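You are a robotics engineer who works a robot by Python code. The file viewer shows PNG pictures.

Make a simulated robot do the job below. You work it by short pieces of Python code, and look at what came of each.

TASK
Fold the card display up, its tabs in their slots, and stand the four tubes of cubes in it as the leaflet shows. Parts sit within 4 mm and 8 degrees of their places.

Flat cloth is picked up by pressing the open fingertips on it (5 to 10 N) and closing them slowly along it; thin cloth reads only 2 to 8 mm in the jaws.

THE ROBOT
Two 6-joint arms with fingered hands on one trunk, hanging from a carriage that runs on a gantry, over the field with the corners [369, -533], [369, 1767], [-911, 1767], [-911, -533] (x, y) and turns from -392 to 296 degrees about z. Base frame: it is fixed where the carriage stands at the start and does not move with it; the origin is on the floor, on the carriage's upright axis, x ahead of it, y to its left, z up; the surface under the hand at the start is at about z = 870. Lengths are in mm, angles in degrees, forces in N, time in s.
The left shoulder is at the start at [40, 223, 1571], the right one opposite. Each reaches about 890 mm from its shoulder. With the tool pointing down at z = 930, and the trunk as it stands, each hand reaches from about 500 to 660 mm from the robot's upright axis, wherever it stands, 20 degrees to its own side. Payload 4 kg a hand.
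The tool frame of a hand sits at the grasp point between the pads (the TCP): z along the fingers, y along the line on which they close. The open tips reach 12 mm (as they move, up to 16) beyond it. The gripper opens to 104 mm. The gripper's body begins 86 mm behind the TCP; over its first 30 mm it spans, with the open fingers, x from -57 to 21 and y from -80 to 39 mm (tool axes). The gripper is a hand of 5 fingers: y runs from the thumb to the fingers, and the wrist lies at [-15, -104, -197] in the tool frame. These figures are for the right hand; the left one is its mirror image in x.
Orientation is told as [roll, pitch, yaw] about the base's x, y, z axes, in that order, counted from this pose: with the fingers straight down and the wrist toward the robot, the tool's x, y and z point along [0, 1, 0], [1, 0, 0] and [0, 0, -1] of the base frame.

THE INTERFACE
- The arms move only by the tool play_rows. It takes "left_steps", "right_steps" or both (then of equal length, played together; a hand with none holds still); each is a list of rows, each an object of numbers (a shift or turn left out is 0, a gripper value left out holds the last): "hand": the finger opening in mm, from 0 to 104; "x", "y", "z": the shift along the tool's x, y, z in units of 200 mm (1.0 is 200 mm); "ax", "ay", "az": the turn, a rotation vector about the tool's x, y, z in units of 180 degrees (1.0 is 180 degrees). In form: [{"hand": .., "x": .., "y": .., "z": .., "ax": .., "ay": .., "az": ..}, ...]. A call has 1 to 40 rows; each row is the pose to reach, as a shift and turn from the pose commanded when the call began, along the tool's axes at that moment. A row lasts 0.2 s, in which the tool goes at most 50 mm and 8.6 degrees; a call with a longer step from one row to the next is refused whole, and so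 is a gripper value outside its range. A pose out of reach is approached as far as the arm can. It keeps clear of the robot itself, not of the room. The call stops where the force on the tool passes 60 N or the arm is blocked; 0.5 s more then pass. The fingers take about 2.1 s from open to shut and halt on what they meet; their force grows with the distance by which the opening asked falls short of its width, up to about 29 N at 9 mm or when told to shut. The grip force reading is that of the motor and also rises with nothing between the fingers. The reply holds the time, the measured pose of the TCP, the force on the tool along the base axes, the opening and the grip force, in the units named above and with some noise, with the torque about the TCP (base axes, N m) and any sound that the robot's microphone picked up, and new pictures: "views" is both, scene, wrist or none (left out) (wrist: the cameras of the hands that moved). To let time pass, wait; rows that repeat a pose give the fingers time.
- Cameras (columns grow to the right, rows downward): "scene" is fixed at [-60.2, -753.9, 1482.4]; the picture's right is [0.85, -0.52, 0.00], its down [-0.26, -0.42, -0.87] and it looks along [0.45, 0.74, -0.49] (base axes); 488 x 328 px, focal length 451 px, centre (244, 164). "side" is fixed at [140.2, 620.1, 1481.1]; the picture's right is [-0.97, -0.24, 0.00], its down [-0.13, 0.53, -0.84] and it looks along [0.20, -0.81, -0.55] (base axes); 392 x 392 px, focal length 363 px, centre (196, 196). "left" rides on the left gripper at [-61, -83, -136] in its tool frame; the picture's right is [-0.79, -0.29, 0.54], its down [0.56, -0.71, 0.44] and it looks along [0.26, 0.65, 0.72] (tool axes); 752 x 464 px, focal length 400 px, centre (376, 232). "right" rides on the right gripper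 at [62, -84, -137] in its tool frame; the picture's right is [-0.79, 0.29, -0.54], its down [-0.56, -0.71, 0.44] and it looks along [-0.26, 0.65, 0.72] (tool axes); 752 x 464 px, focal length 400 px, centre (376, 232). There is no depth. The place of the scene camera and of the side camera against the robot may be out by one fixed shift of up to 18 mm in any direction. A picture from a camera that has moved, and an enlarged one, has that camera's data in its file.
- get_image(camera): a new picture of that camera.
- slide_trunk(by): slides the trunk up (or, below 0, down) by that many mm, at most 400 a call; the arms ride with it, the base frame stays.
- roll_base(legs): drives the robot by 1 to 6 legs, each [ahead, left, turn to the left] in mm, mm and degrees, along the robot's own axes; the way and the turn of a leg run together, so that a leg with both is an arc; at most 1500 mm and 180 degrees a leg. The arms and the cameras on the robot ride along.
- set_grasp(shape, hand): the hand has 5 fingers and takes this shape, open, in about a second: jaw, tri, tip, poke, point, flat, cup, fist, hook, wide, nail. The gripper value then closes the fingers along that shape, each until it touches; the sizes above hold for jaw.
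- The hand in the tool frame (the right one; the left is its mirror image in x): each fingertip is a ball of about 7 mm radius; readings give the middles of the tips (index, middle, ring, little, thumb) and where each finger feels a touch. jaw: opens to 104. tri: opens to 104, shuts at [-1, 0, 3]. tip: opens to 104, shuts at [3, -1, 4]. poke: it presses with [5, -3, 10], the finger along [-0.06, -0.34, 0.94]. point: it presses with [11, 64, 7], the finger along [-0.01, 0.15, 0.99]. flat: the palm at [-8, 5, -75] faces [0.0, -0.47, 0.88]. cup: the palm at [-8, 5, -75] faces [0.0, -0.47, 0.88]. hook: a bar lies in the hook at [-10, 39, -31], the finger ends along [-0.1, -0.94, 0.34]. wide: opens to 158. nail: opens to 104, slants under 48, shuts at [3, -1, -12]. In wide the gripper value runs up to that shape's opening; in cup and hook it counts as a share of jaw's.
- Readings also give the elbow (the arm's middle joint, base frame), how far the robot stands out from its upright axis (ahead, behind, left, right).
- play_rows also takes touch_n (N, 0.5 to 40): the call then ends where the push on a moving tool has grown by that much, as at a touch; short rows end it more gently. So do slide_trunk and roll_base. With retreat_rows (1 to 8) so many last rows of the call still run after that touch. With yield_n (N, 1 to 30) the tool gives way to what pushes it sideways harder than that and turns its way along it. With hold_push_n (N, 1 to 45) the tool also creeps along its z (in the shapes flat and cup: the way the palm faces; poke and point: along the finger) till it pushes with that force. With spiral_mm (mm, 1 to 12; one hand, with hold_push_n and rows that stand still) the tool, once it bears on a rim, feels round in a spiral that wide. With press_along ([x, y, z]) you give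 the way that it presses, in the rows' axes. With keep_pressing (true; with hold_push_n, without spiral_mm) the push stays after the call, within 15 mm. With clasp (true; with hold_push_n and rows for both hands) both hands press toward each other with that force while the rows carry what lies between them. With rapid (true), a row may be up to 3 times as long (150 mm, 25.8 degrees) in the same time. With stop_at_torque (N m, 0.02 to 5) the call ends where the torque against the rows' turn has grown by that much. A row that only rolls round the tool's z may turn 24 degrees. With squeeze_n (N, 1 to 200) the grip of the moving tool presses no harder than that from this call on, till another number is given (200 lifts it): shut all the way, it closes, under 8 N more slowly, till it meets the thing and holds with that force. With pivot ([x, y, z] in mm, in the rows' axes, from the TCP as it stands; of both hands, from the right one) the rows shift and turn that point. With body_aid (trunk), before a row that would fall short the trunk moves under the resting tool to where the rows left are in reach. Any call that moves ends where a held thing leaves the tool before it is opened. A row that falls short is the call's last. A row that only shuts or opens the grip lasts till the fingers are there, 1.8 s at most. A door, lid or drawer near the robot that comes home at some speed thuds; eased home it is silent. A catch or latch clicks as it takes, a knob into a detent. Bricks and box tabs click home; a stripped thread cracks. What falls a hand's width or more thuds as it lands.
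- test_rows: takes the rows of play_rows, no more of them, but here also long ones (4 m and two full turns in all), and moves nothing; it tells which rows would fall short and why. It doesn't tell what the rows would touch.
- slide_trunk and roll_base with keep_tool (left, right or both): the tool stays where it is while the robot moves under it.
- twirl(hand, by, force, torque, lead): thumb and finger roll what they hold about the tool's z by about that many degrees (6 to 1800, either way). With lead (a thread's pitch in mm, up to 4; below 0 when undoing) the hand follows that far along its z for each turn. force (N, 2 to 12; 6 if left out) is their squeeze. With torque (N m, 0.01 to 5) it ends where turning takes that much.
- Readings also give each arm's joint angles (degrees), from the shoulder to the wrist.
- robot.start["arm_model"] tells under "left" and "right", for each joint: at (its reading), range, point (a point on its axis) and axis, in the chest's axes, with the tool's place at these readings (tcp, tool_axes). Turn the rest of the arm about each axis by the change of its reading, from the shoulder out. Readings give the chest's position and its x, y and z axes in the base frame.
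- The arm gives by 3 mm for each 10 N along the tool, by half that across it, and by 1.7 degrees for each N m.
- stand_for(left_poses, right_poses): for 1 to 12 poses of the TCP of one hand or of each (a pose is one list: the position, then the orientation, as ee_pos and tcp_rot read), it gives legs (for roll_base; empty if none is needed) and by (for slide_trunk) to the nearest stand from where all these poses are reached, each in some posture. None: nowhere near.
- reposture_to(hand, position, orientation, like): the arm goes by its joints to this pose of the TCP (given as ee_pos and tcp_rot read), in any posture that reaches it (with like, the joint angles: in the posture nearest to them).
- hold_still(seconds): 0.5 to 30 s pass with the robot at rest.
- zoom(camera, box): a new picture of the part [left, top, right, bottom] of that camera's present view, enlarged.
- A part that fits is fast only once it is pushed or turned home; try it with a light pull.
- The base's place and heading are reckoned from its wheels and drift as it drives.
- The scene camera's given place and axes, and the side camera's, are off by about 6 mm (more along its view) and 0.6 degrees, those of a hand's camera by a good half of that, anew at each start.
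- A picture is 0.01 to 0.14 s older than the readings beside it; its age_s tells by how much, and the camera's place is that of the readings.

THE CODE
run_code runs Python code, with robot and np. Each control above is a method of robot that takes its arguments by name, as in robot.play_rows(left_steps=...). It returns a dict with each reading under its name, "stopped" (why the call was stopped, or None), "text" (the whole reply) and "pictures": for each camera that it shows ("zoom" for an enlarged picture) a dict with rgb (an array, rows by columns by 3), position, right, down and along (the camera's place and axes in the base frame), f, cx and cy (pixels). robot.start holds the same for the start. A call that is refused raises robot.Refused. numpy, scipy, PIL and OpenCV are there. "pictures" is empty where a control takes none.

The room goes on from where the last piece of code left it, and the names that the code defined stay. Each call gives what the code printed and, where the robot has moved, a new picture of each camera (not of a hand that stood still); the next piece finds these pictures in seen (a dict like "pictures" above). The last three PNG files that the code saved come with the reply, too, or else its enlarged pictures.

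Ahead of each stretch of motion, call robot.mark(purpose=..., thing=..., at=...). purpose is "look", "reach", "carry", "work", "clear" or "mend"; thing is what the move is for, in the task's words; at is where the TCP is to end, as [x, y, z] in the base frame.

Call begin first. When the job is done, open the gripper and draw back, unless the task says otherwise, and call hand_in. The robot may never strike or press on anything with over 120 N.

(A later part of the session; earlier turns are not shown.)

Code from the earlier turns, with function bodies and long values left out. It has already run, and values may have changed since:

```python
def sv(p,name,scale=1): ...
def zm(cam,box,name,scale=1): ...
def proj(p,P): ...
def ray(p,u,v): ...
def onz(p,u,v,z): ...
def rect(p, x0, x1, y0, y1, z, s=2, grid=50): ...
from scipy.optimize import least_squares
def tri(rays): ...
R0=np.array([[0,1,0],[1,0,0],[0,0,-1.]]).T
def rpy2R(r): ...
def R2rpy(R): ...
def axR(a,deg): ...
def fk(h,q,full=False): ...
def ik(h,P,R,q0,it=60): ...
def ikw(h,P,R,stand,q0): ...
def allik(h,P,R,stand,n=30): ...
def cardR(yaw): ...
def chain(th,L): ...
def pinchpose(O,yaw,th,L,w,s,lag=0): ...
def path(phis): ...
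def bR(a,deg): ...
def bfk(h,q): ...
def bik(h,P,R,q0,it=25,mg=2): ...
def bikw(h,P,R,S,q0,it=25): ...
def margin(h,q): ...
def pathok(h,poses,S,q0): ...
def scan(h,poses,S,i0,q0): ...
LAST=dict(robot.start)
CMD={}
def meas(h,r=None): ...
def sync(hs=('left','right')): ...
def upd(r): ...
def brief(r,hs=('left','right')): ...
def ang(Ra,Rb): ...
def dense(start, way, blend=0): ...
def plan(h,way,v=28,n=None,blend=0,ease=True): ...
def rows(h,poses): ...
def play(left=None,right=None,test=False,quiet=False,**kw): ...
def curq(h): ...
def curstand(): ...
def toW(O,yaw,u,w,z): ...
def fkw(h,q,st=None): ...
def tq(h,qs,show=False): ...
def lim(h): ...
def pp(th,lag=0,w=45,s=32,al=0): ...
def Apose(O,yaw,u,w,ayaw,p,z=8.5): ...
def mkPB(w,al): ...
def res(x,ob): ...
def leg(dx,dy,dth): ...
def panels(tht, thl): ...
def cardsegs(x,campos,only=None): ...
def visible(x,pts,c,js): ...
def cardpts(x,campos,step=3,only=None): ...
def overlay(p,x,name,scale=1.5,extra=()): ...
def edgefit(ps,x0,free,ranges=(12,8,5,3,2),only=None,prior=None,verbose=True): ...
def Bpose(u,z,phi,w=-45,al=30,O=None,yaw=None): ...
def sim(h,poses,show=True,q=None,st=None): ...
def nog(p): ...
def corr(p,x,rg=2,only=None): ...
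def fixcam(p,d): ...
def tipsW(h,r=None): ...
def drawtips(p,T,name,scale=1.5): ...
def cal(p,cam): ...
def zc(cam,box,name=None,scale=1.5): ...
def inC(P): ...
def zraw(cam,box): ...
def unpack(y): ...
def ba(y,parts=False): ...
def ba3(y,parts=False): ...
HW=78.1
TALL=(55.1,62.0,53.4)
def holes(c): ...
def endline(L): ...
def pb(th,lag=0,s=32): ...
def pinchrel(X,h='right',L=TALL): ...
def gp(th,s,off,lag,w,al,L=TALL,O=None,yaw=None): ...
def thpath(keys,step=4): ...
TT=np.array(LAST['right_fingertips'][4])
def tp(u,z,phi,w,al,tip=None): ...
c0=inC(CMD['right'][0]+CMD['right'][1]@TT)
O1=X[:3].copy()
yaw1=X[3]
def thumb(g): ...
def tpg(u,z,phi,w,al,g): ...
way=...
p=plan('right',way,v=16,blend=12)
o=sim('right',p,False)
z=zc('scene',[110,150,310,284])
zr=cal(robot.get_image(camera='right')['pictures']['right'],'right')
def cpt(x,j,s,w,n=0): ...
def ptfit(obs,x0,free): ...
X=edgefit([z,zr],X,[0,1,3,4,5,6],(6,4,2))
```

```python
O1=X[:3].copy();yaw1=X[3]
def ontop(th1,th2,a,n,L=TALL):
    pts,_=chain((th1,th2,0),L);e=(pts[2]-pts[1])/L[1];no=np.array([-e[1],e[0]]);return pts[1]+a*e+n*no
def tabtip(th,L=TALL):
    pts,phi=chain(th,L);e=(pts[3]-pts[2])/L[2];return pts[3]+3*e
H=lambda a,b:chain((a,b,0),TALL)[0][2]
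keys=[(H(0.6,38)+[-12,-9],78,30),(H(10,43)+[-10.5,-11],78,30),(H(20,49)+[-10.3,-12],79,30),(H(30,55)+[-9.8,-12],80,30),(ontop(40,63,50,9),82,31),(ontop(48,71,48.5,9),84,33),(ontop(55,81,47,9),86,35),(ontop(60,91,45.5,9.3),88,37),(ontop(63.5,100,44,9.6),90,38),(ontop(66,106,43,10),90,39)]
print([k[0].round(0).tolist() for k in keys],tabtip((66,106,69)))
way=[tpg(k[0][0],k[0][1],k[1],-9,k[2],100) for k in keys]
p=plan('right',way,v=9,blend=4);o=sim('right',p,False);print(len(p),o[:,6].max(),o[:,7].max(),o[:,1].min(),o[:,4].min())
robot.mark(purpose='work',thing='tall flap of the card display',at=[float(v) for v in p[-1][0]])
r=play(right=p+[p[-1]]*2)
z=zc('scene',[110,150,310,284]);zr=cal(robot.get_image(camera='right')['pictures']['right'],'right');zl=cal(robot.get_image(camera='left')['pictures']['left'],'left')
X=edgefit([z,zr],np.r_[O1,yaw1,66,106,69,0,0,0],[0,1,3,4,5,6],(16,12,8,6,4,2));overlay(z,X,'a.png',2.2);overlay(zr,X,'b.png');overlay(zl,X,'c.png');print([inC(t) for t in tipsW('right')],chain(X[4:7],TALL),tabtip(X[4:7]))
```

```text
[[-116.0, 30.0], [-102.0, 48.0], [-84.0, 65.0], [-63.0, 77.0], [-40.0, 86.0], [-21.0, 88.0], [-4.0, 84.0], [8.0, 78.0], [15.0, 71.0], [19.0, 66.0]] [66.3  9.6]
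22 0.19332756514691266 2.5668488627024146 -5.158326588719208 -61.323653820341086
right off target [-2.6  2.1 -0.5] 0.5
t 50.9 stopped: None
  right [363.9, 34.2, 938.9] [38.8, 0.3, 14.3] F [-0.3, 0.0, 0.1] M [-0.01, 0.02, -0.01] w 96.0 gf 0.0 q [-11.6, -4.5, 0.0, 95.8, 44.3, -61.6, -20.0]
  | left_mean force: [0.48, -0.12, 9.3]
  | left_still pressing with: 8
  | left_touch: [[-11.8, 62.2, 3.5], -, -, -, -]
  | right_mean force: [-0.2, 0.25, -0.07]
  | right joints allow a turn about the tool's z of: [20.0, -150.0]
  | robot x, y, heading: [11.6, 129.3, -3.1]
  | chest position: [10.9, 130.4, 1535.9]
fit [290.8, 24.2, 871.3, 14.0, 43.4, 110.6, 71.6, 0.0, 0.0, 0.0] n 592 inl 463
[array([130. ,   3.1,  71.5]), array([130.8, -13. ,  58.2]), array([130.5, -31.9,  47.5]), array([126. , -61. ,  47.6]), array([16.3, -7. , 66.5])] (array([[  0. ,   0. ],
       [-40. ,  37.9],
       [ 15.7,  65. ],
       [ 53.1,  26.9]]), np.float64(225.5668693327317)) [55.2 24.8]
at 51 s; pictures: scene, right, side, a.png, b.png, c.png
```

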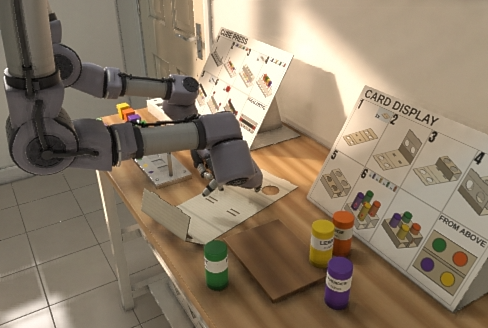

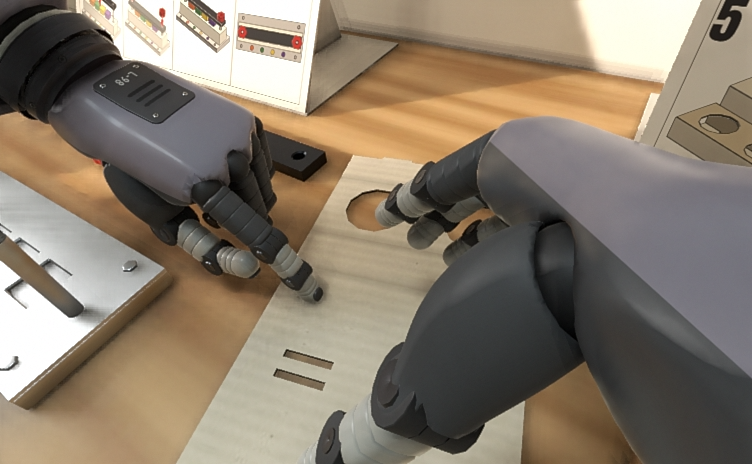

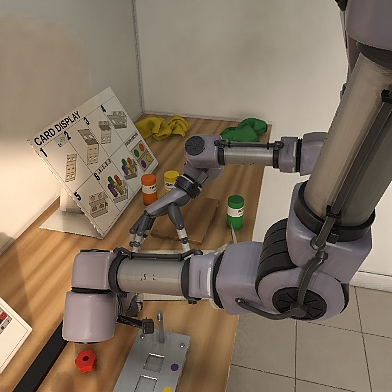

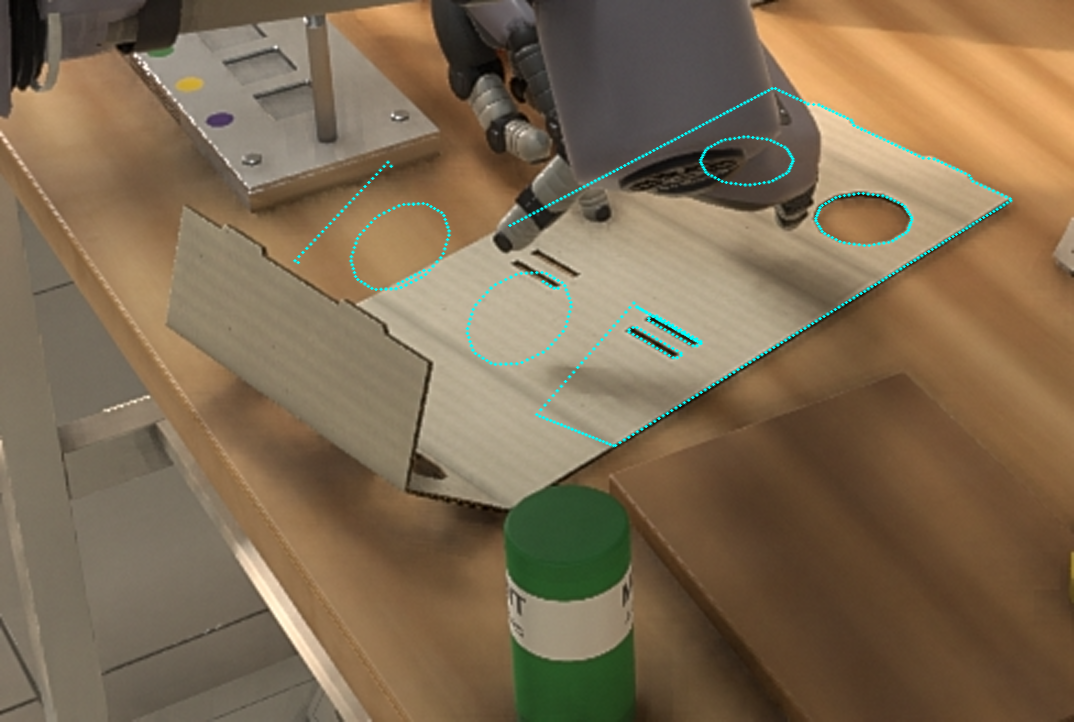

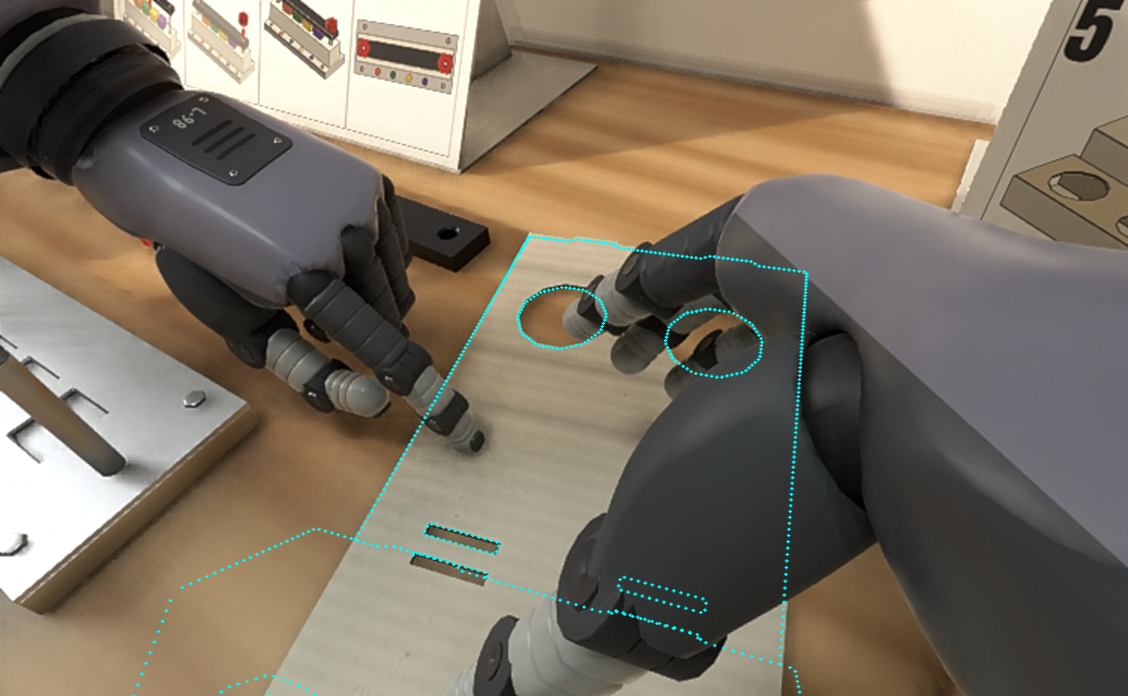

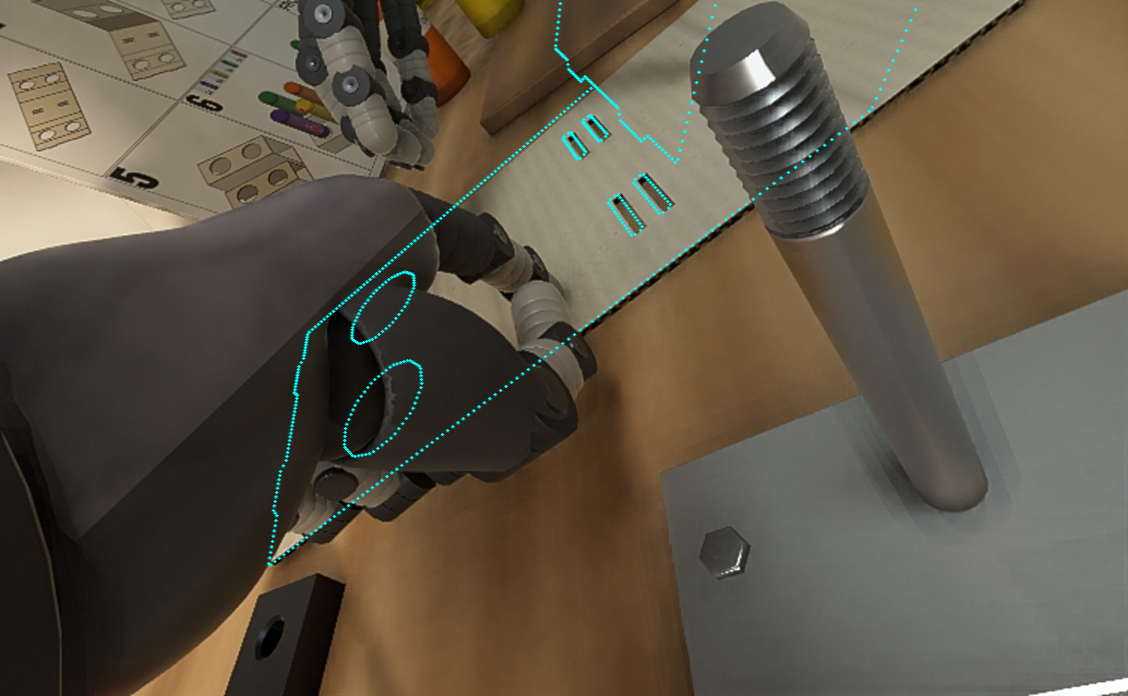

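```python
X=edgefit([z],np.r_[O1,yaw1,0,38,69,0,0,0],[0,1,3,4,5,6],(8,6,4,2))
K=0.0016*1000*180/np.pi  # Nmm per rad
def thumbcircles(u,z,phi,al,g):
    tip=np.array([-(g+14)/2.,2.5]);base=np.array([-25.,-85]);ts=np.linspace(0,1,22)
    e=np.array([-np.cos(np.radians(phi)),np.sin(np.radians(phi))]);m=np.array([e[1],-e[0]]);out=[]
    for t in ts:
        d=(base-tip)*t;r=np.interp(t,[0,.2,.45,.55,1],[7.5,8.7,9,11,13]);out.append((*(np.array([u,z])+d[0]*m-d[1]*np.cos(np.radians(al))*e),r))
    return np.array(out)
def simfold(path,th0,rest0,L,mu,kk=(1,1,1),wall=None,slot=None,mub=0.4):
    th=np.radians(np.array(th0,float));rest=np.radians(np.array(rest0,float));Ls=np.array(L)+[0,0,3.];kc=4.;log=[];st={};kk=np.array(kk)*K
    prevC=None;prevphi=None
    for (u,z_,phi,al,g) in path:
        C=thumbcircles(u,z_,phi,al,g);dC=np.zeros((len(C),2)) if prevC is None else C[:,:2]-prevC[:,:2];dph=0 if prevphi is None else np.radians(phi-prevphi);prevC=C;prevphi=phi
        th_old=th.copy()
        for it in range(25):
            a=np.cumsum(th);E=np.c_[-np.cos(a),np.sin(a)];Pn=np.vstack([[0,0],np.cumsum(E*Ls[:,None],0)])
            r_eff=np.maximum(rest,.52*th);tau=-kk*(th-r_eff);Hs=np.diag(kk*1.);new={};Ft=np.zeros(2)
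            for j in range(3):
                cm=Pn[j]+E[j]*Ls[j]/2
                for i in range(j+1): tau[i]+=0.0008*Ls[j]*(cm[0]-Pn[i][0])
            cons=[]
            for j in range(3):
                s=np.clip((C[:,:2]-Pn[j])@E[j],0,Ls[j]);q=Pn[j]+s[:,None]*E[j];d=q-C[:,:2];ds=np.linalg.norm(d,axis=1);pen=C[:,2]+1.5-ds;i=pen.argmax()
                if pen[i]>0:
                    n=d[i]/ds[i];rr=q[i]-C[i,:2];cons.append((('t',j),j,q[i],n,pen[i],dC[i]+dph*np.array([rr[1],-rr[0]]),mu))
            tp_=Pn[3]
            if tp_[1]<1.5 and not(slot and abs(tp_[0]-slot)<1.2): cons.append(('b',2,tp_,np.array([0,1.]),1.5-tp_[1],np.zeros(2),mub))
            if wall and tp_[0]>wall: cons.append(('w',2,tp_,np.array([-1.,0]),tp_[0]-wall,np.zeros(2),mub))
            if Pn[1][1]<0: cons.append(('h',0,Pn[1],np.array([0,1.]),-Pn[1][1],np.zeros(2),0))
            for key,j,q,n,pen,dv,m_ in cons:
                J=np.zeros((2,3))
                for i in range(j+1): r_=q-Pn[i];J[:,i]=[r_[1],-r_[0]]
                t=np.array([-n[1],n[0]]);fn=kc*pen;ft=st.get(key,0)-kc*(t@(J@(th-th_old)-dv));sl=abs(ft)>m_*fn;ft=np.clip(ft,-m_*fn,m_*fn);new[key]=ft
                F=fn*n+ft*t;tau+=J.T@F;Hs+=kc*np.outer(J.T@n,J.T@n)+kc*(0.1 if sl else 1)*np.outer(J.T@t,J.T@t)
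                if key[0]=='t': Ft+=F
            d=np.linalg.solve(Hs,tau);d*=min(1,0.02/(np.abs(d).max()+1e-12));th=th+d
            if np.abs(d).max()<1e-4: break
        st=new;rest=np.maximum(rest,.52*th)
        con=[(c[0][1],round(float((c[2]-Pn[c[1]])@E[c[1]]))) for c in cons if c[0][0]=='t']
        log.append((np.degrees(th).round(0),Pn[3].round(1),Ft.round(1),con))
    return log
def densep(keys,st=0.7):
    keys=np.array(keys,float);out=[];idx=[]
    for a,b in zip(keys[:-1],keys[1:]):
        n=max(int(np.linalg.norm((b-a)[:3])/st),1);out+=[a+(b-a)*(i+1)/n for i in range(n)];idx.append(len(out)-1)
    return out,idx
def trial(keys,th0,rest0,L,mus=(0.3,1.0),kks=((1,1,1),(2,1,1)),every=1,**kw):
    pa,idx=densep(keys)
    for mu in mus:
        for kk in kks:
            lg=simfold(pa,th0,rest0,L,mu,kk,**kw);print('mu',mu,kk)
            for i in idx[::-1][::every][::-1]: print('   ',np.round(pa[i][:3]),*lg[i])
old=[(-128,34,78,30,100)]+[(k[0][0]-2,k[0][1],k[1],k[2],100) for k in keys]
trial(old,(0,38,69),(0,38,69),TALL,mus=(1.0,),kks=((1,1,1),))
new=[(-130,18,58,30,100),(-100,18,58,30,100),(-85,28,60,30,100),(-68,44,63,30,100),(-50,62,68,30,100),(-30,76,74,32,100),(-10,81,80,34,100),(5,77,85,36,100),(14,70,88,38,100),(18,65,90,39,100)]
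trial(new,(0,38,69),(0,38,69),TALL)
```

```text
fit [290.3, 24.3, 871.3, 14.1, 0.2, 37.8, 71.0, 0.0, 0.0, 0.0] n 485 inl 441
mu 1.0 (1, 1, 1)
    [-118.   30.   78.] [-0. 36. 69.] [-90.5  90.8] [0. 0.] []
    [-104.   48.   78.] [ 4. 47. 69.] [-65.  100.7] [ 0.5 -0.1] [(1, 62), (2, 0)]
    [-86.  65.  79.] [11. 58. 70.] [-33.8 105.3] [ 0.8 -0.5] [(1, 62), (2, 0)]
    [-65.  77.  80.] [20. 67. 70.] [ -2.8 102.7] [ 0.8 -0.8] [(1, 62), (2, 0)]
    [-42.  86.  82.] [32. 72. 70.] [24.7 94.9] [ 0.6 -0.9] [(1, 62), (2, 0)]
    [-23.  88.  84.] [41. 78. 70.] [43.8 81.7] [ 0.6 -1.1] [(1, 54)]
    [-6. 84. 86.] [48. 87. 70.] [58.4 61.7] [ 0.5 -1.2] [(1, 52)]
    [ 6. 78. 88.] [54. 95. 70.] [64.5 41.7] [ 0.4 -1.4] [(1, 50)]
    [13. 71. 90.] [ 57. 103.  70.] [64.9 24.5] [ 0.3 -1.5] [(1, 49)]
    [17. 66. 90.] [ 60. 108.  69.] [63.4 13.7] [ 0.2 -1.6] [(1, 48)]
mu 0.3 (1, 1, 1)
    [-100.   18.   58.] [ 2. 48. 69.] [-66.7  98.8] [ 0.5 -0.1] [(1, 62), (2, 0)]
    [-85.  28.  60.] [11. 55. 70.] [-38.4 106.9] [ 1.  -0.6] [(1, 62), (2, 0)]
    [-68.  44.  63.] [30. 50. 70.] [-10.6 117. ] [0.3 0. ] [(1, 62), (2, 0)]
    [-50.  62.  68.] [41. 51. 70.] [ 14.9 115.6] [0.4 0. ] [(1, 41), (2, 0)]
    [-30.  76.  74.] [57. 50. 70.] [ 44.7 108.6] [ 0.6 -0. ] [(1, 28)]
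    [-10.  81.  80.] [70. 53. 70.] [70.4 91. ] [ 0.7 -0.2] [(1, 29)]
    [ 5. 77. 85.] [79. 64. 70.] [86.  61.3] [ 0.6 -1.3] [(1, 27)]
    [14. 70. 88.] [83. 79. 69.] [87.6 29. ] [ 0.3 -2.3] [(1, 24)]
    [18. 65. 90.] [86. 89. 69.] [82.1  8.8] [ 0.2 -2.8] [(1, 22)]
mu 0.3 (2, 1, 1)
    [-100.   18.   58.] [ 2. 48. 69.] [-66.7  98.6] [ 0.5 -0.1] [(1, 62), (2, 0)]
    [-85.  28.  60.] [ 9. 58. 70.] [-38.3 104.1] [ 0.7 -0.3] [(1, 62), (2, 0)]
    [-68.  44.  63.] [23. 58. 70.] [-10.4 110.4] [ 0.5 -0. ] [(1, 62), (2, 0)]
    [-50.  62.  68.] [38. 57. 70.] [ 16.1 109.8] [1.3 0.3] [(1, 28)]
    [-30.  76.  74.] [51. 62. 70.] [46.  97.2] [ 1.1 -0.1] [(1, 32)]
    [-10.  81.  80.] [61. 70. 70.] [66.4 75.3] [ 1.3 -0.6] [(1, 36)]
    [ 5. 77. 85.] [64. 85. 70.] [73.3 46.3] [ 1.2 -1.1] [(1, 39)]
    [14. 70. 88.] [ 60. 102.  69.] [66.5 22.2] [ 0.9 -1.4] [(1, 46)]
    [18. 65. 90.] [ 58. 111.  69.] [61.4 11.1] [ 0.8 -1.5] [(1, 50)]
mu 1.0 (1, 1, 1)
    [-100.   18.   58.] [-0. 51. 69.] [-66.2  96.7] [ 0.9 -0.5] [(1, 62), (2, 0)]
    [-85.  28.  60.] [ 1. 67. 70.] [-37.2  96.6] [ 1.1 -0.7] [(1, 62), (2, 0)]
    [-68.  44.  63.] [13. 71. 70.] [-9.3 98.9] [ 1.  -0.9] [(1, 60), (2, 0)]
    [-50.  62.  68.] [33. 65. 70.] [ 18.5 102.8] [ 1.2 -1.1] [(1, 31)]
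    [-30.  76.  74.] [54. 56. 70.] [ 45.7 102.8] [ 0.7 -0.5] [(1, 30)]
    [-10.  81.  80.] [70. 53. 70.] [70.4 90.9] [ 0.7 -0.2] [(1, 29)]
    [ 5. 77. 85.] [78. 64. 70.] [86.  61.2] [ 0.6 -1.3] [(1, 27)]
    [14. 70. 88.] [83. 79. 69.] [87.5 29. ] [ 0.3 -2.3] [(1, 24)]
    [18. 65. 90.] [86. 89. 69.] [82.1  8.8] [ 0.2 -2.8] [(1, 22)]
mu 1.0 (2, 1, 1)
    [-100.   18.   58.] [-0. 51. 69.] [-66.3  96.7] [ 0.9 -0.5] [(1, 62), (2, 0)]
    [-85.  28.  60.] [ 1. 67. 70.] [-37.2  96.6] [ 1.1 -0.7] [(1, 62), (2, 0)]
    [-68.  44.  63.] [13. 71. 70.] [-9.3 98.9] [ 0.9 -0.7] [(1, 60), (2, 0)]
    [-50.  62.  68.] [33. 66. 70.] [ 18.7 102. ] [ 1.3 -0.6] [(1, 31)]
    [-30.  76.  74.] [54. 57. 70.] [ 45.8 101.7] [1.1 0.2] [(1, 31)]
    [-10.  81.  80.] [67. 59. 70.] [69.6 85.3] [1.3 0.2] [(1, 31)]
    [ 5. 77. 85.] [76. 69. 70.] [83.6 57.1] [ 1.5 -0.9] [(1, 29)]
    [14. 70. 88.] [81. 83. 69.] [84.6 27.1] [ 1.4 -1.9] [(1, 26)]
    [18. 65. 90.] [84. 92. 69.] [79.6  8.5] [ 1.4 -2.5] [(1, 25)]
at 51 s; pictures: none, as the robot has not moved
```

```python
new=[(-128,22,60,30,100),(-105,23,60,30,100),(-90,34,61,30,100),(-74,52,64,30,100),(-58,68,68,30,100),(-42,77,73,31,100),(-24,81,79,33,100)]
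trial(new,(0,38,70),(0,38,70),TALL,mus=(0.4,1.2),kks=((1,1,1),(2,1,1)),every=2)
trial([(a-3,b+4,c,d,e) for a,b,c,d,e in new],(0,38,70),(0,38,70),TALL,mus=(0.2,1.2),kks=((2,1,1),),every=2)
O1=X[:3].copy();yaw1=X[3]
way=[tpg(-20,110,86,-9,34,100),tpg(-90,122,78,-9,30,100),tpg(-138,85,66,-9,30,100),tpg(-134,24,60,-9,30,100)]
p1=plan('right',way,v=22,blend=16);o=sim('right',p1,False);print(len(p1),o[:,6].max(),o[:,7].max(),o[:,1].min(),o[:,4].min())
```

```text
mu 0.4 (1, 1, 1)
    [-90.  34.  61.] [10. 53. 71.] [-44.6 105.4] [ 0.6 -0.3] [(1, 62), (2, 0)]
    [-58.  68.  68.] [37. 50. 71.] [  4.9 116.4] [0.3 0.1] [(1, 62), (2, 0)]
    [-24.  81.  79.] [57. 57. 71.] [51.6 97.7] [ 0.7 -0.5] [(1, 34)]
mu 0.4 (2, 1, 1)
    [-90.  34.  61.] [ 5. 58. 71.] [-43.6 101.1] [ 0.8 -0.4] [(1, 62), (2, 0)]
    [-58.  68.  68.] [32. 58. 71.] [  5.7 109.9] [0.5 0.2] [(1, 62), (2, 0)]
    [-24.  81.  79.] [52. 66. 71.] [50.7 90. ] [ 1.1 -0.2] [(1, 38)]
mu 1.2 (1, 1, 1)
    [-90.  34.  61.] [ 1. 63. 71.] [-42.8  96.6] [ 0.8 -1. ] [(1, 62), (2, 0)]
    [-58.  68.  68.] [30. 61. 71.] [  5.7 107.6] [ 0.6 -0.5] [(1, 60), (2, 0)]
    [-24.  81.  79.] [52. 66. 71.] [50.7 89.7] [ 0.7 -1. ] [(1, 38)]
mu 1.2 (2, 1, 1)
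    [-90.  34.  61.] [ 1. 63. 71.] [-42.9  96.6] [ 1.  -0.6] [(1, 62), (2, 0)]
    [-58.  68.  68.] [30. 60. 71.] [  5.8 107.8] [ 0.6 -0. ] [(1, 60), (2, 0)]
    [-24.  81.  79.] [52. 66. 71.] [50.7 89.7] [ 1.1 -0.3] [(1, 38)]
mu 0.2 (2, 1, 1)
    [-93.  38.  61.] [10. 49. 71.] [-49.  106.4] [0.4 0. ] [(1, 62), (2, 0)]
    [-61.  72.  68.] [30. 58. 71.] [  1.6 110.3] [0.5 0.1] [(1, 61), (2, 0)]
    [-27.  85.  79.] [44. 72. 71.] [43.2 88.3] [ 0.8 -0.6] [(1, 47)]
mu 1.2 (2, 1, 1)
    [-93.  38.  61.] [-0. 62. 71.] [-47.   96.1] [ 1.7 -1.7] [(1, 62), (2, 0)]
    [-61.  72.  68.] [27. 62. 71.] [  2.  106.9] [ 0.6 -0.1] [(1, 62), (2, 0)]
    [-27.  85.  79.] [47. 67. 71.] [44.1 91.9] [ 1.  -0.2] [(1, 45)]
14 0.1795294688319106 15.19953770800278 -5.606163972218998 -62.59122117408874
at 51 s; pictures: none, as the robot has not moved
```

```python
def tq_(u,z,phi,w,al,ga,g):
    R_=cardR(yaw1+ga)@axR([0,1,0],phi-90)@R0@axR([0,1,0],al);return toW(O1,yaw1,u,w,z)-R_@thumb(g),R_,g
wayr=[tq_(-20,112,86,-9,30,4,100),tq_(-90,124,78,-9,18,12,100),tq_(-138,85,67,-9,12,16,100),tq_(-132,23,62,-9,12,16,100)]
wayp=[tq_(u+1.5,z_,ph,-9,al,ga,100) for u,z_,ph,al,ga in ((-105,23,62,12,16),(-90,34,62,13,16),(-74,52,64,15,15),(-58,68,68,19,13),(-42,77,73,24,10),(-24,81,79,30,7))]
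p1=plan('right',wayr,v=21,blend=16);o=sim('right',p1)
sv_=CMD['right'];CMD['right']=p1[-1][:2];p2=plan('right',wayp,v=9,blend=4);CMD['right']=sv_
o2=sim('right',p2,q=o[-1,:6])
play(right=p1+p2,test=True);
```

```text
[[-12  -4  97  44 -61 -20   0   1]
 [-14  -5 101  42 -62 -21   0   4]
 [-17  -6 107  39 -64 -22   0   6]
 [-21  -8 112  37 -66 -24   0   5]
 [-24  -9 116  36 -66 -28   0   4]
 [-28  -9 120  36 -65 -33   0   5]
 [-33 -10 123  37 -63 -38   0   5]
 [-37 -10 126  38 -61 -44   0   6]
 [-41  -7 125  45 -55 -50   0   7]
 [-44  -3 124  54 -48 -58   0   8]
 [-46   0 121  64 -43 -68   0  10]
 [-45   2 116  71 -40 -75   0   8]
 [-43   4 111  80 -39 -82   0   8]
 [-41   5 107  85 -38 -87   0   5]
 [-41   5 106  87 -38 -89   0   2]]
[[-40   5 106  86 -38 -89   0   0]
 [-40   4 105  85 -39 -88   0   1]
 [-39   4 105  83 -39 -86   0   2]
 [-37   3 105  82 -39 -85   0   2]
 [-37   2 105  80 -40 -83   0   2]
 [-36   2 106  78 -41 -81   0   2]
 [-36   1 107  75 -42 -77   0   3]
 [-35   0 109  71 -43 -73   0   4]
 [-34   0 110  68 -44 -70   0   4]
 [-34  -1 111  65 -45 -66   0   4]
 [-33  -2 111  61 -47 -62   0   4]
 [-32  -3 112  59 -49 -58   0   4]
 [-31  -3 112  57 -50 -55   0   3]
 [-30  -3 112  55 -51 -52   0   3]
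 [-29  -4 112  53 -53 -49   0   3]
 [-27  -4 111  52 -54 -46   0   3]
 [-26  -4 111  51 -55 -44   0   2]
 [-25  -4 110  50 -56 -41   0   2]
 [-24  -4 109  49 -57 -39   0   2]
 [-23  -4 109  48 -58 -37   0   2]
 [-22  -4 108  48 -59 -36   0   1]
 [-22  -4 108  48 -59 -35   0   0]]
right hand would fall short: row 8 (row 8: the arm would meet the robot's body; short by 15.0 mm and 3.0 degrees; another posture of the arm reaches the last pose; with body_aid the robot looks for a place from which the rows are in reach)
right fingertips at the last pose, as now bent (base frame): [[368.0, 60.0, 978.0], [377.0, 45.0, 968.0], [385.0, 26.0, 961.0], [391.0, -2.0, 963.0], [269.0, 11.0, 953.0]]
at 51 s; pictures: scene, side
```

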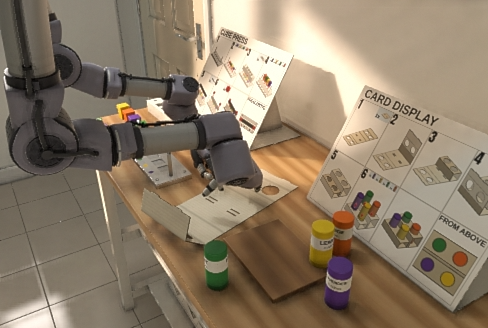

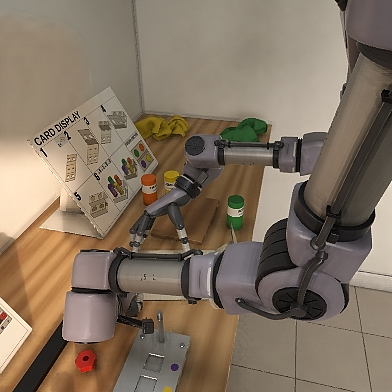

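```python
wayr=[tq_(-20,112,86,-9,34,4,100),tq_(-90,124,78,-9,26,12,100),tq_(-138,85,67,-9,15,16,100),tq_(-132,23,62,-9,12,16,100)]
p1=plan('right',wayr,v=21,blend=16);o=sim('right',p1,False);print(o[:,1].min())
robot.mark(purpose='mend',thing='tall flap of the card display',at=[float(v) for v in p1[-1][0]])
r=play(right=p1,quiet=True);print(r['stopped'],r['right_ft_force'],[inC(t) for t in tipsW('right')])
if not r['stopped']:
    robot.mark(purpose='work',thing='tall flap of the card display',at=[float(v) for v in wayp[-1][0]])
    p2=plan('right',wayp,v=9,blend=4)
    r=play(right=p2[:12],quiet=True);print(r['stopped'],r['right_ft_force'],r.get('right_touch'),[inC(t) for t in tipsW('right')])
    if r.get('right_touch') is not None or 'right_touch' in r['text']:
        r=play(right=p2[12:]+[p2[-1]]*2)
z=zc('scene',[110,150,310,284],'a.png',2.2);zr=cal(robot.get_image(camera='right')['pictures']['right'],'right')
```

```text
-5.184786309493052
None [-0.5, 0.6, 0.2] [array([-42.6,  30. ,  78. ]), array([-34.3,  11.2,  74.3]), array([-28.2,  -9.6,  73.4]), array([-31. , -37.3,  83. ]), array([-135.8,   -8.3,   24. ])]
None [-0.8, -1.0, -1.1] [None, None, None, None, [-2.2, -51.8, 0.6]] [array([ 40.3,  26. , 113.4]), array([ 48. ,   7.5, 107.2]), array([ 53.8, -13.1, 103.7]), array([ 52. , -41.5, 111.3]), array([-59.6,  -8.7,  67.3])]
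right off target [-1.9  0.9  0. ] 0.5
t 59.8 stopped: None
  right [321.0, 29.8, 965.3] [29.6, -10.7, 21.2] F [-1.3, -0.8, 0.3] M [-0.04, 0.06, -0.01] w 93.2 gf 0.2 q [-22.4, -4.7, 0.0, 108.6, 47.0, -59.3, -35.2]
  | left_mean force: [1.0, -0.52, 7.75]
  | left_still pressing with: 8
  | left_touch: [[-11.6, 61.6, 4.0], -, -, -, -]
  | right_mean force: [-1.72, -0.9, 0.87]
  | right_touch: [-, -, -, -, [-1.8, -52.4, 4.9]]
  | right joints allow a turn about the tool's z of: [10.0, -100.0]
  | robot x, y, heading: [11.7, 129.3, -3.1]
  | chest position: [10.8, 130.2, 1535.9]
at 62 s; pictures: scene, right, left, side, a.png
```

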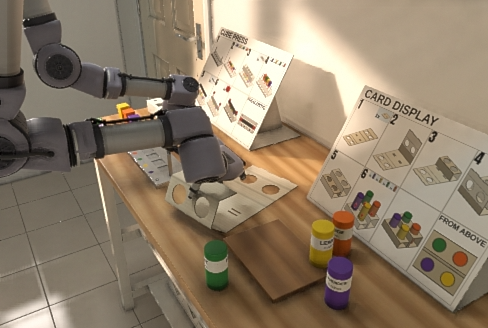

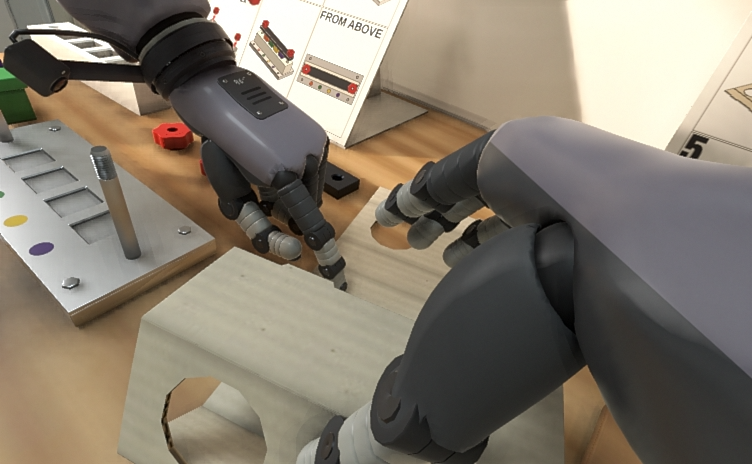

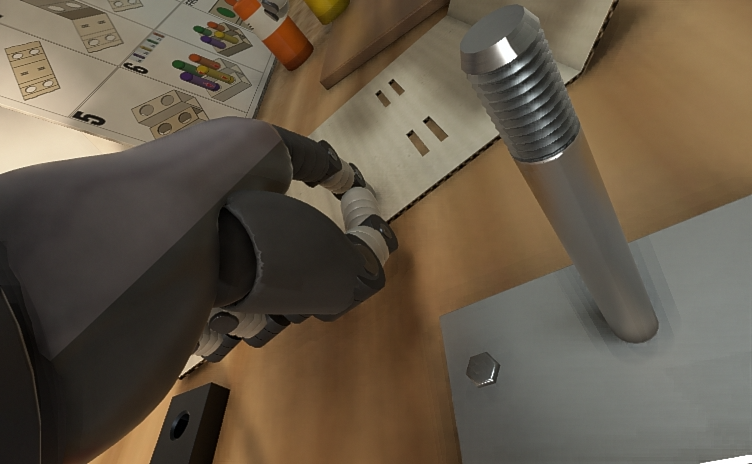

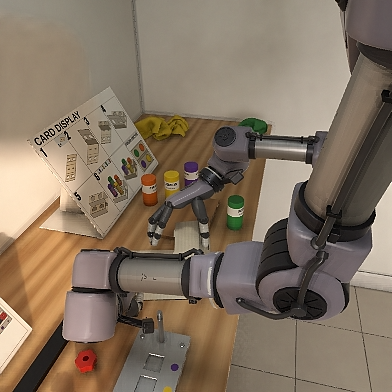

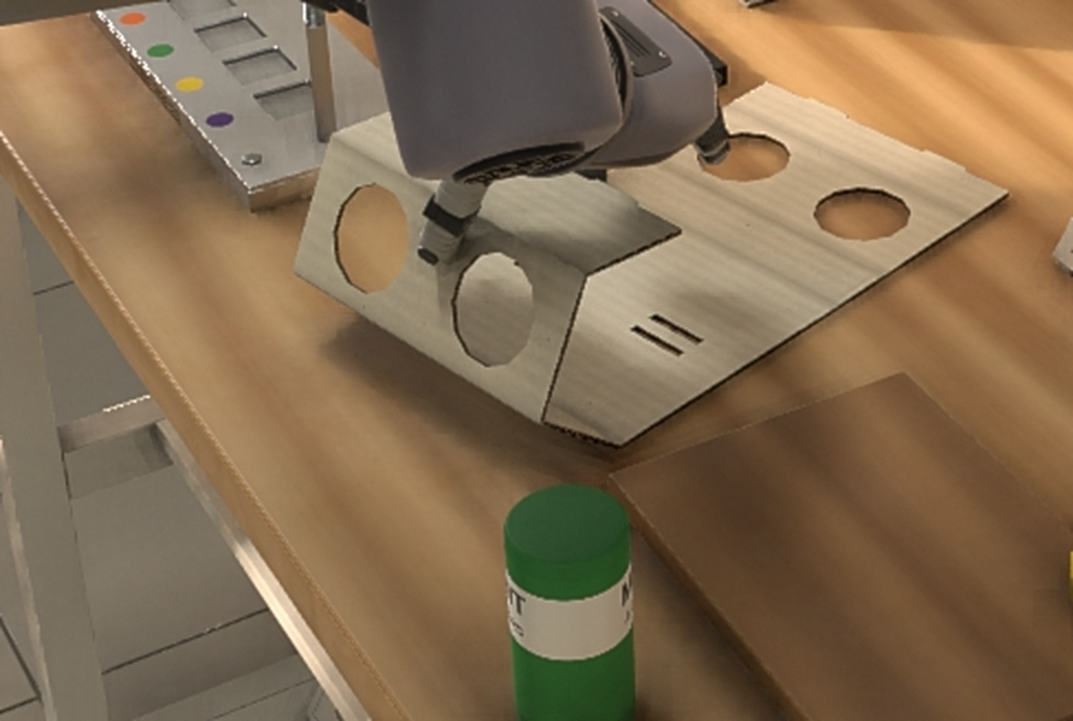

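```python
X=ptfit([(z,2.2,(1,0,-HW,0),(620,445)),(z,2.2,(2,0,-HW,0),(543,422)),(z,2.2,(3,0,-HW,0),(586,274)),(z,2.2,(3,'L',-HW,0),(680,231)),(z,2.2,(2,0,HW,0),(295,273)),(z,2.2,(3,0,HW,0),(333,133)),(z,2.2,(6,'L',-HW,1.5),(1007,195)),(z,2.2,(6,'L',HW,1.5),(769,83))],X,[0,1,3,4,5,6])
X=edgefit([z,zr],X,[0,1,3,4,5,6],(6,4,2));overlay(z,X,'a.png',2.2);overlay(zr,X,'b.png')
def ontoprel(X,L=TALL,tip=4):
    q=cardR(X[3]).T@(tipsW('right')[tip]-X[:3]);pts,_=chain(X[4:7],L);e=(pts[2]-pts[1])/L[1];d=q[[0,2]]-pts[1]
    return dict(ball=q.round(1).tolist(),a=round(float(d@e),1),n=round(float(d@[-e[1],e[0]]),1),tab=tabtip(X[4:7],L).round(1).tolist())
print(ontoprel(X))
```

```text
ptfit [293.0, 24.1, 871.3, 15.1, 40.9, 74.5, 70.3, 0.0, 0.0, 0.0] [ 0.1  0.4 -0.5 -0.3 -0.1  0.3  0.7  0.  -0.2 -1.3 -0.5  1.   1.  -0.9 -0.5  0.5]
fit [292.9, 24.1, 871.3, 14.7, 40.1, 79.0, 64.6, 0.0, 0.0, 0.0] n 728 inl 533
{'ball': [-26.1, -6.3, 80.8], 'a': 47.4, 'n': 8.1, 'tab': [44.4, 85.9]}
at 62 s; pictures: a.png, b.png
```

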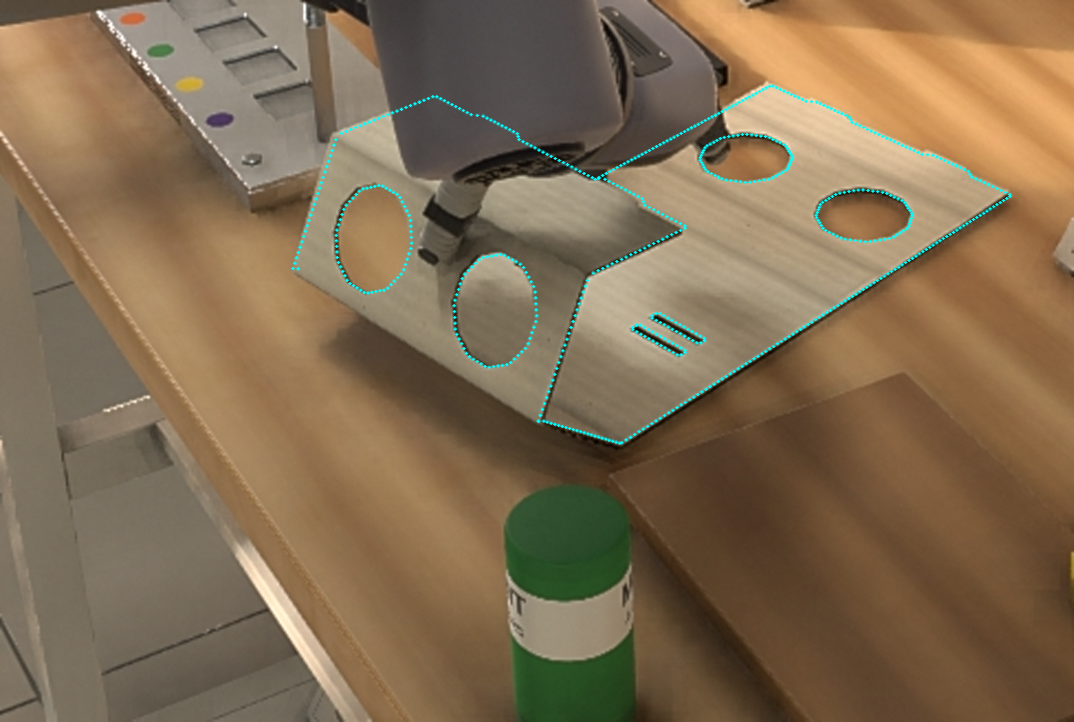

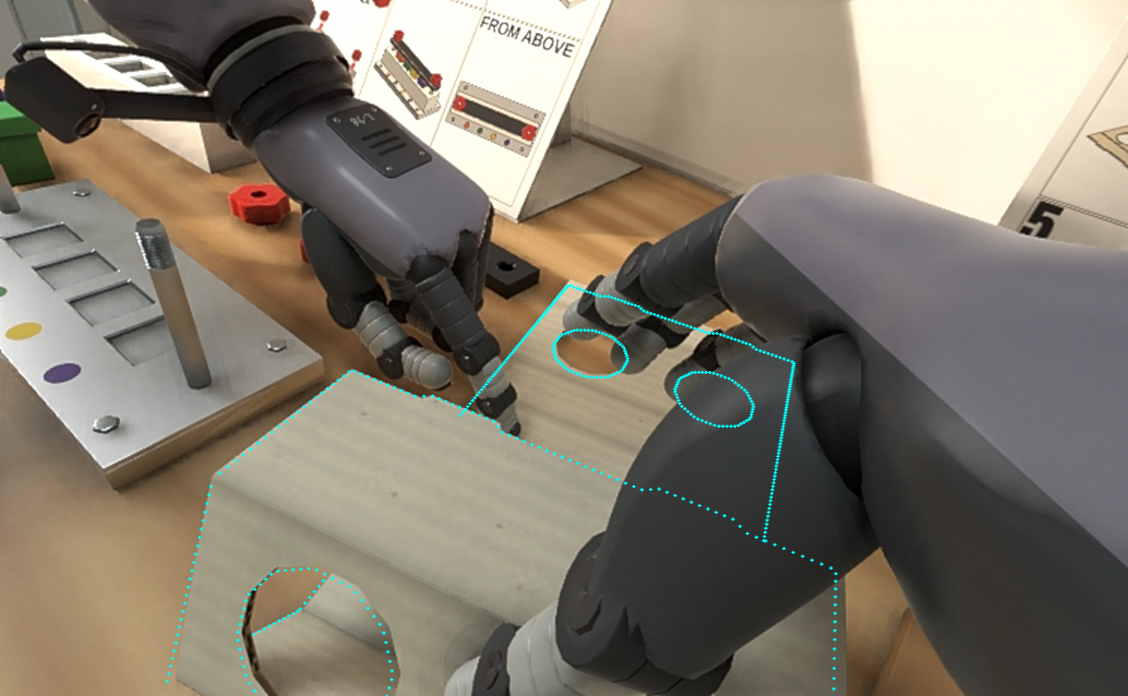

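```python
X[:]=[293.0,24.1,871.3,15.0,40.9,75,70.3,0,0,0];O1=X[:3].copy();yaw1=X[3];print(ontoprel(X))
bias=inC(CMD['right'][0]+CMD['right'][1]@thumb(100))-inC(tipsW('right')[4]);print('bias',bias)
ks=[(48,80,44.8,8.5,82,33,5),(55,87,43.3,8.7,85,35,3),(60,95,42,9,88,37,1),(64.5,103.5,40.7,9.5,90,39,0)]
way=[]
for a,b,aa,n,ph,al,ga in ks:
    q=ontop(a,b,aa,n);way.append(tq_(q[0]+bias[0],q[1]+bias[2],ph,-7+bias[1],al,ga,100));print(q,tabtip((a,b,70.3)))
p=plan('right',way,v=7,blend=4)
robot.mark(purpose='work',thing='tall flap of the card display',at=[float(v) for v in p[-1][0]])
r=play(right=p+[p[-1]]*2)
z=zc('scene',[170,165,270,232],'a.png',2.2);zl=zc('left',[340,40,540,180],'b.png');zr=cal(robot.get_image(camera='right')['pictures']['right'],'right')
```

```text
{'ball': [-26.2, -6.1, 80.8], 'a': 47.0, 'n': 5.7, 'tab': [41.5, 85.8]}
bias [ 1.  -1.7  0.2]
[-16.   81.5] [54.8 72.1]
[-2.8 78.6] [64.9 53.2]
[ 6.7 73.6] [68.3 33.8]
[14.1 67.5] [66.6 14.6]
right off target [-2.   0.8  1.1] 0.5
t 66.4 stopped: None
  right [363.4, 33.7, 942.0] [38.5, 0.1, 15.2] F [-1.4, -0.5, 1.5] M [-0.03, 0.1, 0.03] w 91.0 gf 0.3 q [-11.6, -4.4, 0.0, 96.0, 44.5, -62.2, -20.7]
  | left_mean force: [1.02, 0.35, 8.59]
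  | left_still pressing with: 8
  | left_touch: [[-11.0, 62.1, 4.1], -, -, -, -]
  | right_mean force: [-1.57, -0.42, 2.06]
  | right_touch: [-, -, -, -, [-4.3, -58.5, 8.4]]
  | right joints allow a turn about the tool's z of: [20.0, -140.0]
  | robot x, y, heading: [11.6, 129.3, -3.1]
  | chest position: [10.8, 130.4, 1535.9]
at 69 s; pictures: scene, right, side, a.png, b.png
```

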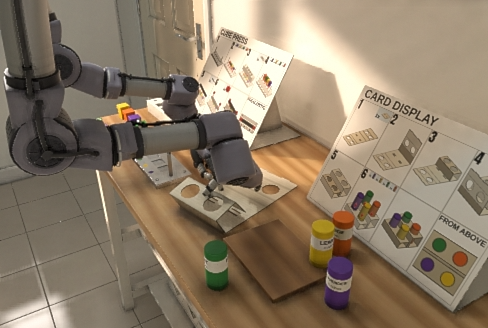

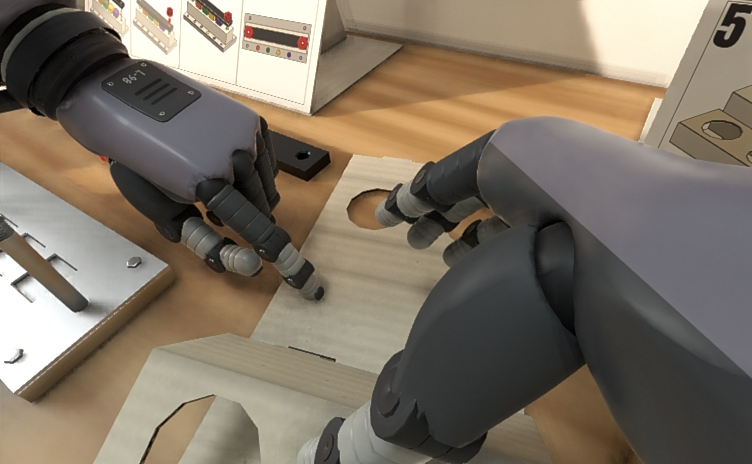

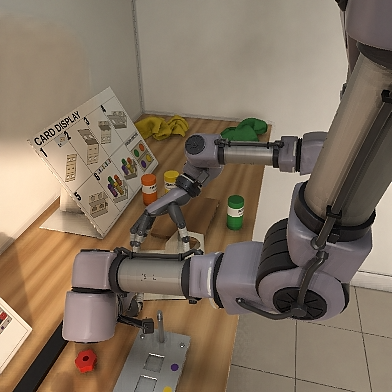

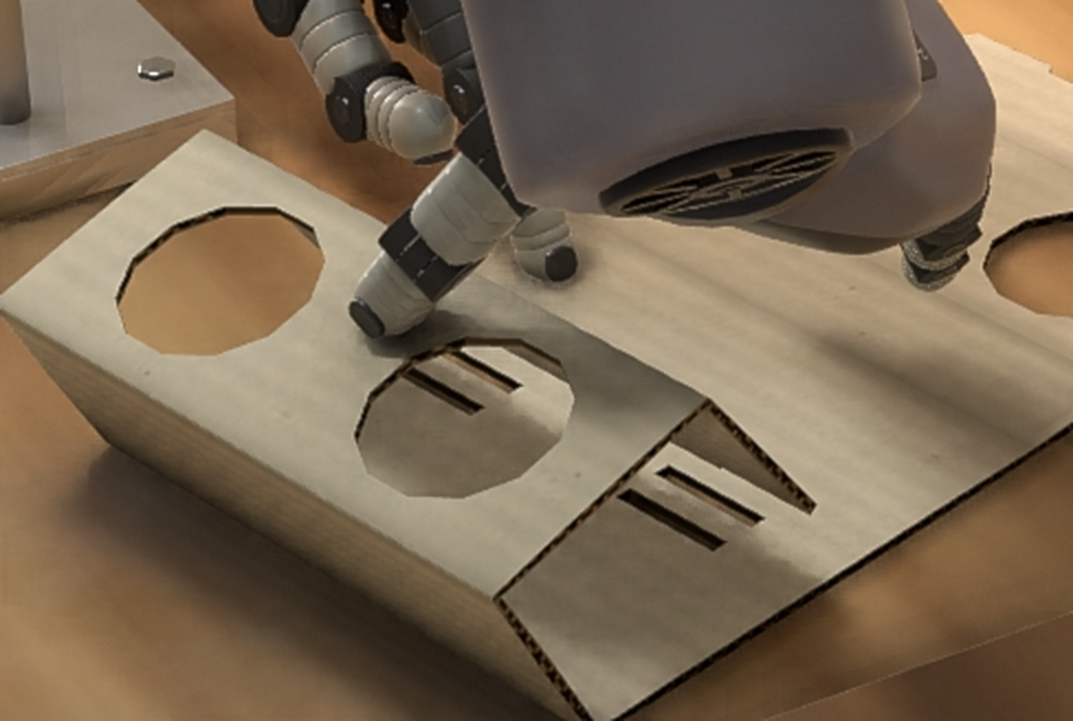

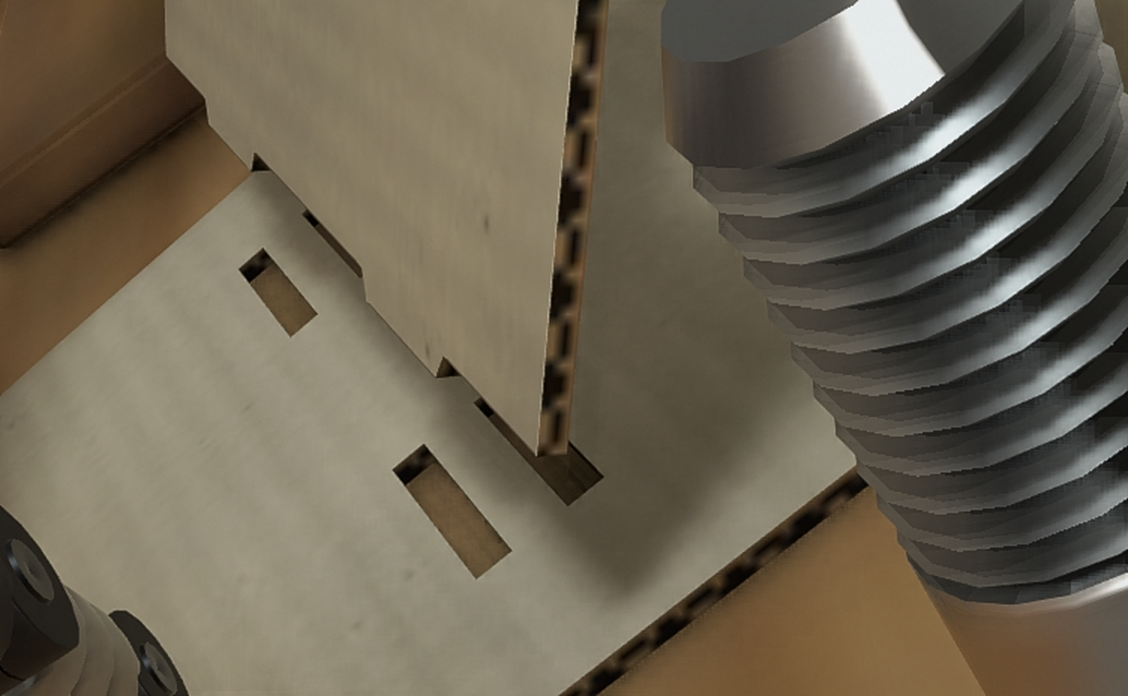

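```python
def multifit(groups,x0,free=(4,5,6),sig=(2,2,1,.5)):
    x=np.array(x0,float);free=list(free);n=len(free)
    def rs(y):
        o=[]
        for k,(p,s,ob) in enumerate(groups):
            xx=x.copy();xx[free]=y[:n];d=y[n+4*k:n+4*k+4];xx[:4]+=d
            o+=[proj(p,cpt(xx,*c))-np.array(uv)/s for c,uv in ob]+[d/np.array(sig)]
        return np.concatenate(o)
    f=least_squares(rs,np.r_[x[free],np.zeros(4*len(groups))]);x[free]=f.x[:n];d=f.x[n:].reshape(-1,4)
    print('multifit',x.round(1).tolist(),'offs',d.round(1).tolist(),'rms',round(float(np.sqrt((f.fun**2).mean())),2),'max',np.abs(f.fun).max().round(1));return x,d
E3=TALL[2]
gl=[((3,'L',HW,-1.5),(537,455)),((3,'L',HW,1.5),(566,455)),((3,'L',-HW,-1.5),(166,58)),((3,E3+3,50.5,-1.5),(436,377)),((3,E3+3,26,-1.5),(366,300)),((3,E3+3,-26,-1.5),(252,171)),((3,E3+3,-50.5,-1.5),(208,124)),
((0,76.9,23.2,1.5),(392,470)),((0,72.2,23.2,1.5),(425,444)),((0,72.2,53.2,1.5),(512,551)),((0,76.9,53.2,1.5),(476,578)),((0,64.8,53.2,1.5),(568,506)),((0,60.1,53.2,1.5),(604,477)),((0,76.9,-53.2,1.5),(238,268)),((0,72.2,-23.2,1.5),(317,315))]
gs=[((2,0,-HW,-1.5),(495,596)),((2,'L',-HW,-1.5),(708,398)),((3,'L',-HW,0),(813,510)),((2,'L',HW,-1.5),(203,128)),((1,0,HW,-1.5),(108,443)),((0,60.1,-23.2,1.5),(618,494)),((0,60.1,-53.2,1.5),(712,550)),((0,64.8,-53.2,1.5),(727,543)),((0,72.2,-23.2,1.5),(657,472)),((0,76.9,-53.2,1.5),(766,519))]
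x0=X.copy();x0[4:7]=[63,102,70]
X,d=multifit([(zl,1.5,gl),(z,2.2,gs)],x0);print(ontoprel(X))
xx=X.copy();xx[:4]+=d[1];overlay(z,xx,'a.png',2.2);print(ontoprel(xx))
```

```text
multifit [293.0, 24.1, 871.3, 15.0, 61.5, 102.0, 69.9, 0.0, 0.0, 0.0] offs [[-0.8, -6.9, -1.6, 0.2], [0.3, -0.2, -1.2, -0.0]] rms 0.97 max 3.5
{'ball': [15.4, -8.7, 68.3], 'a': 45.7, 'n': 7.2, 'tab': [66.7, 20.8]}
{'ball': [15.1, -8.5, 69.5], 'a': 45.8, 'n': 8.5, 'tab': [66.7, 20.8]}
at 69 s; pictures: a.png
```

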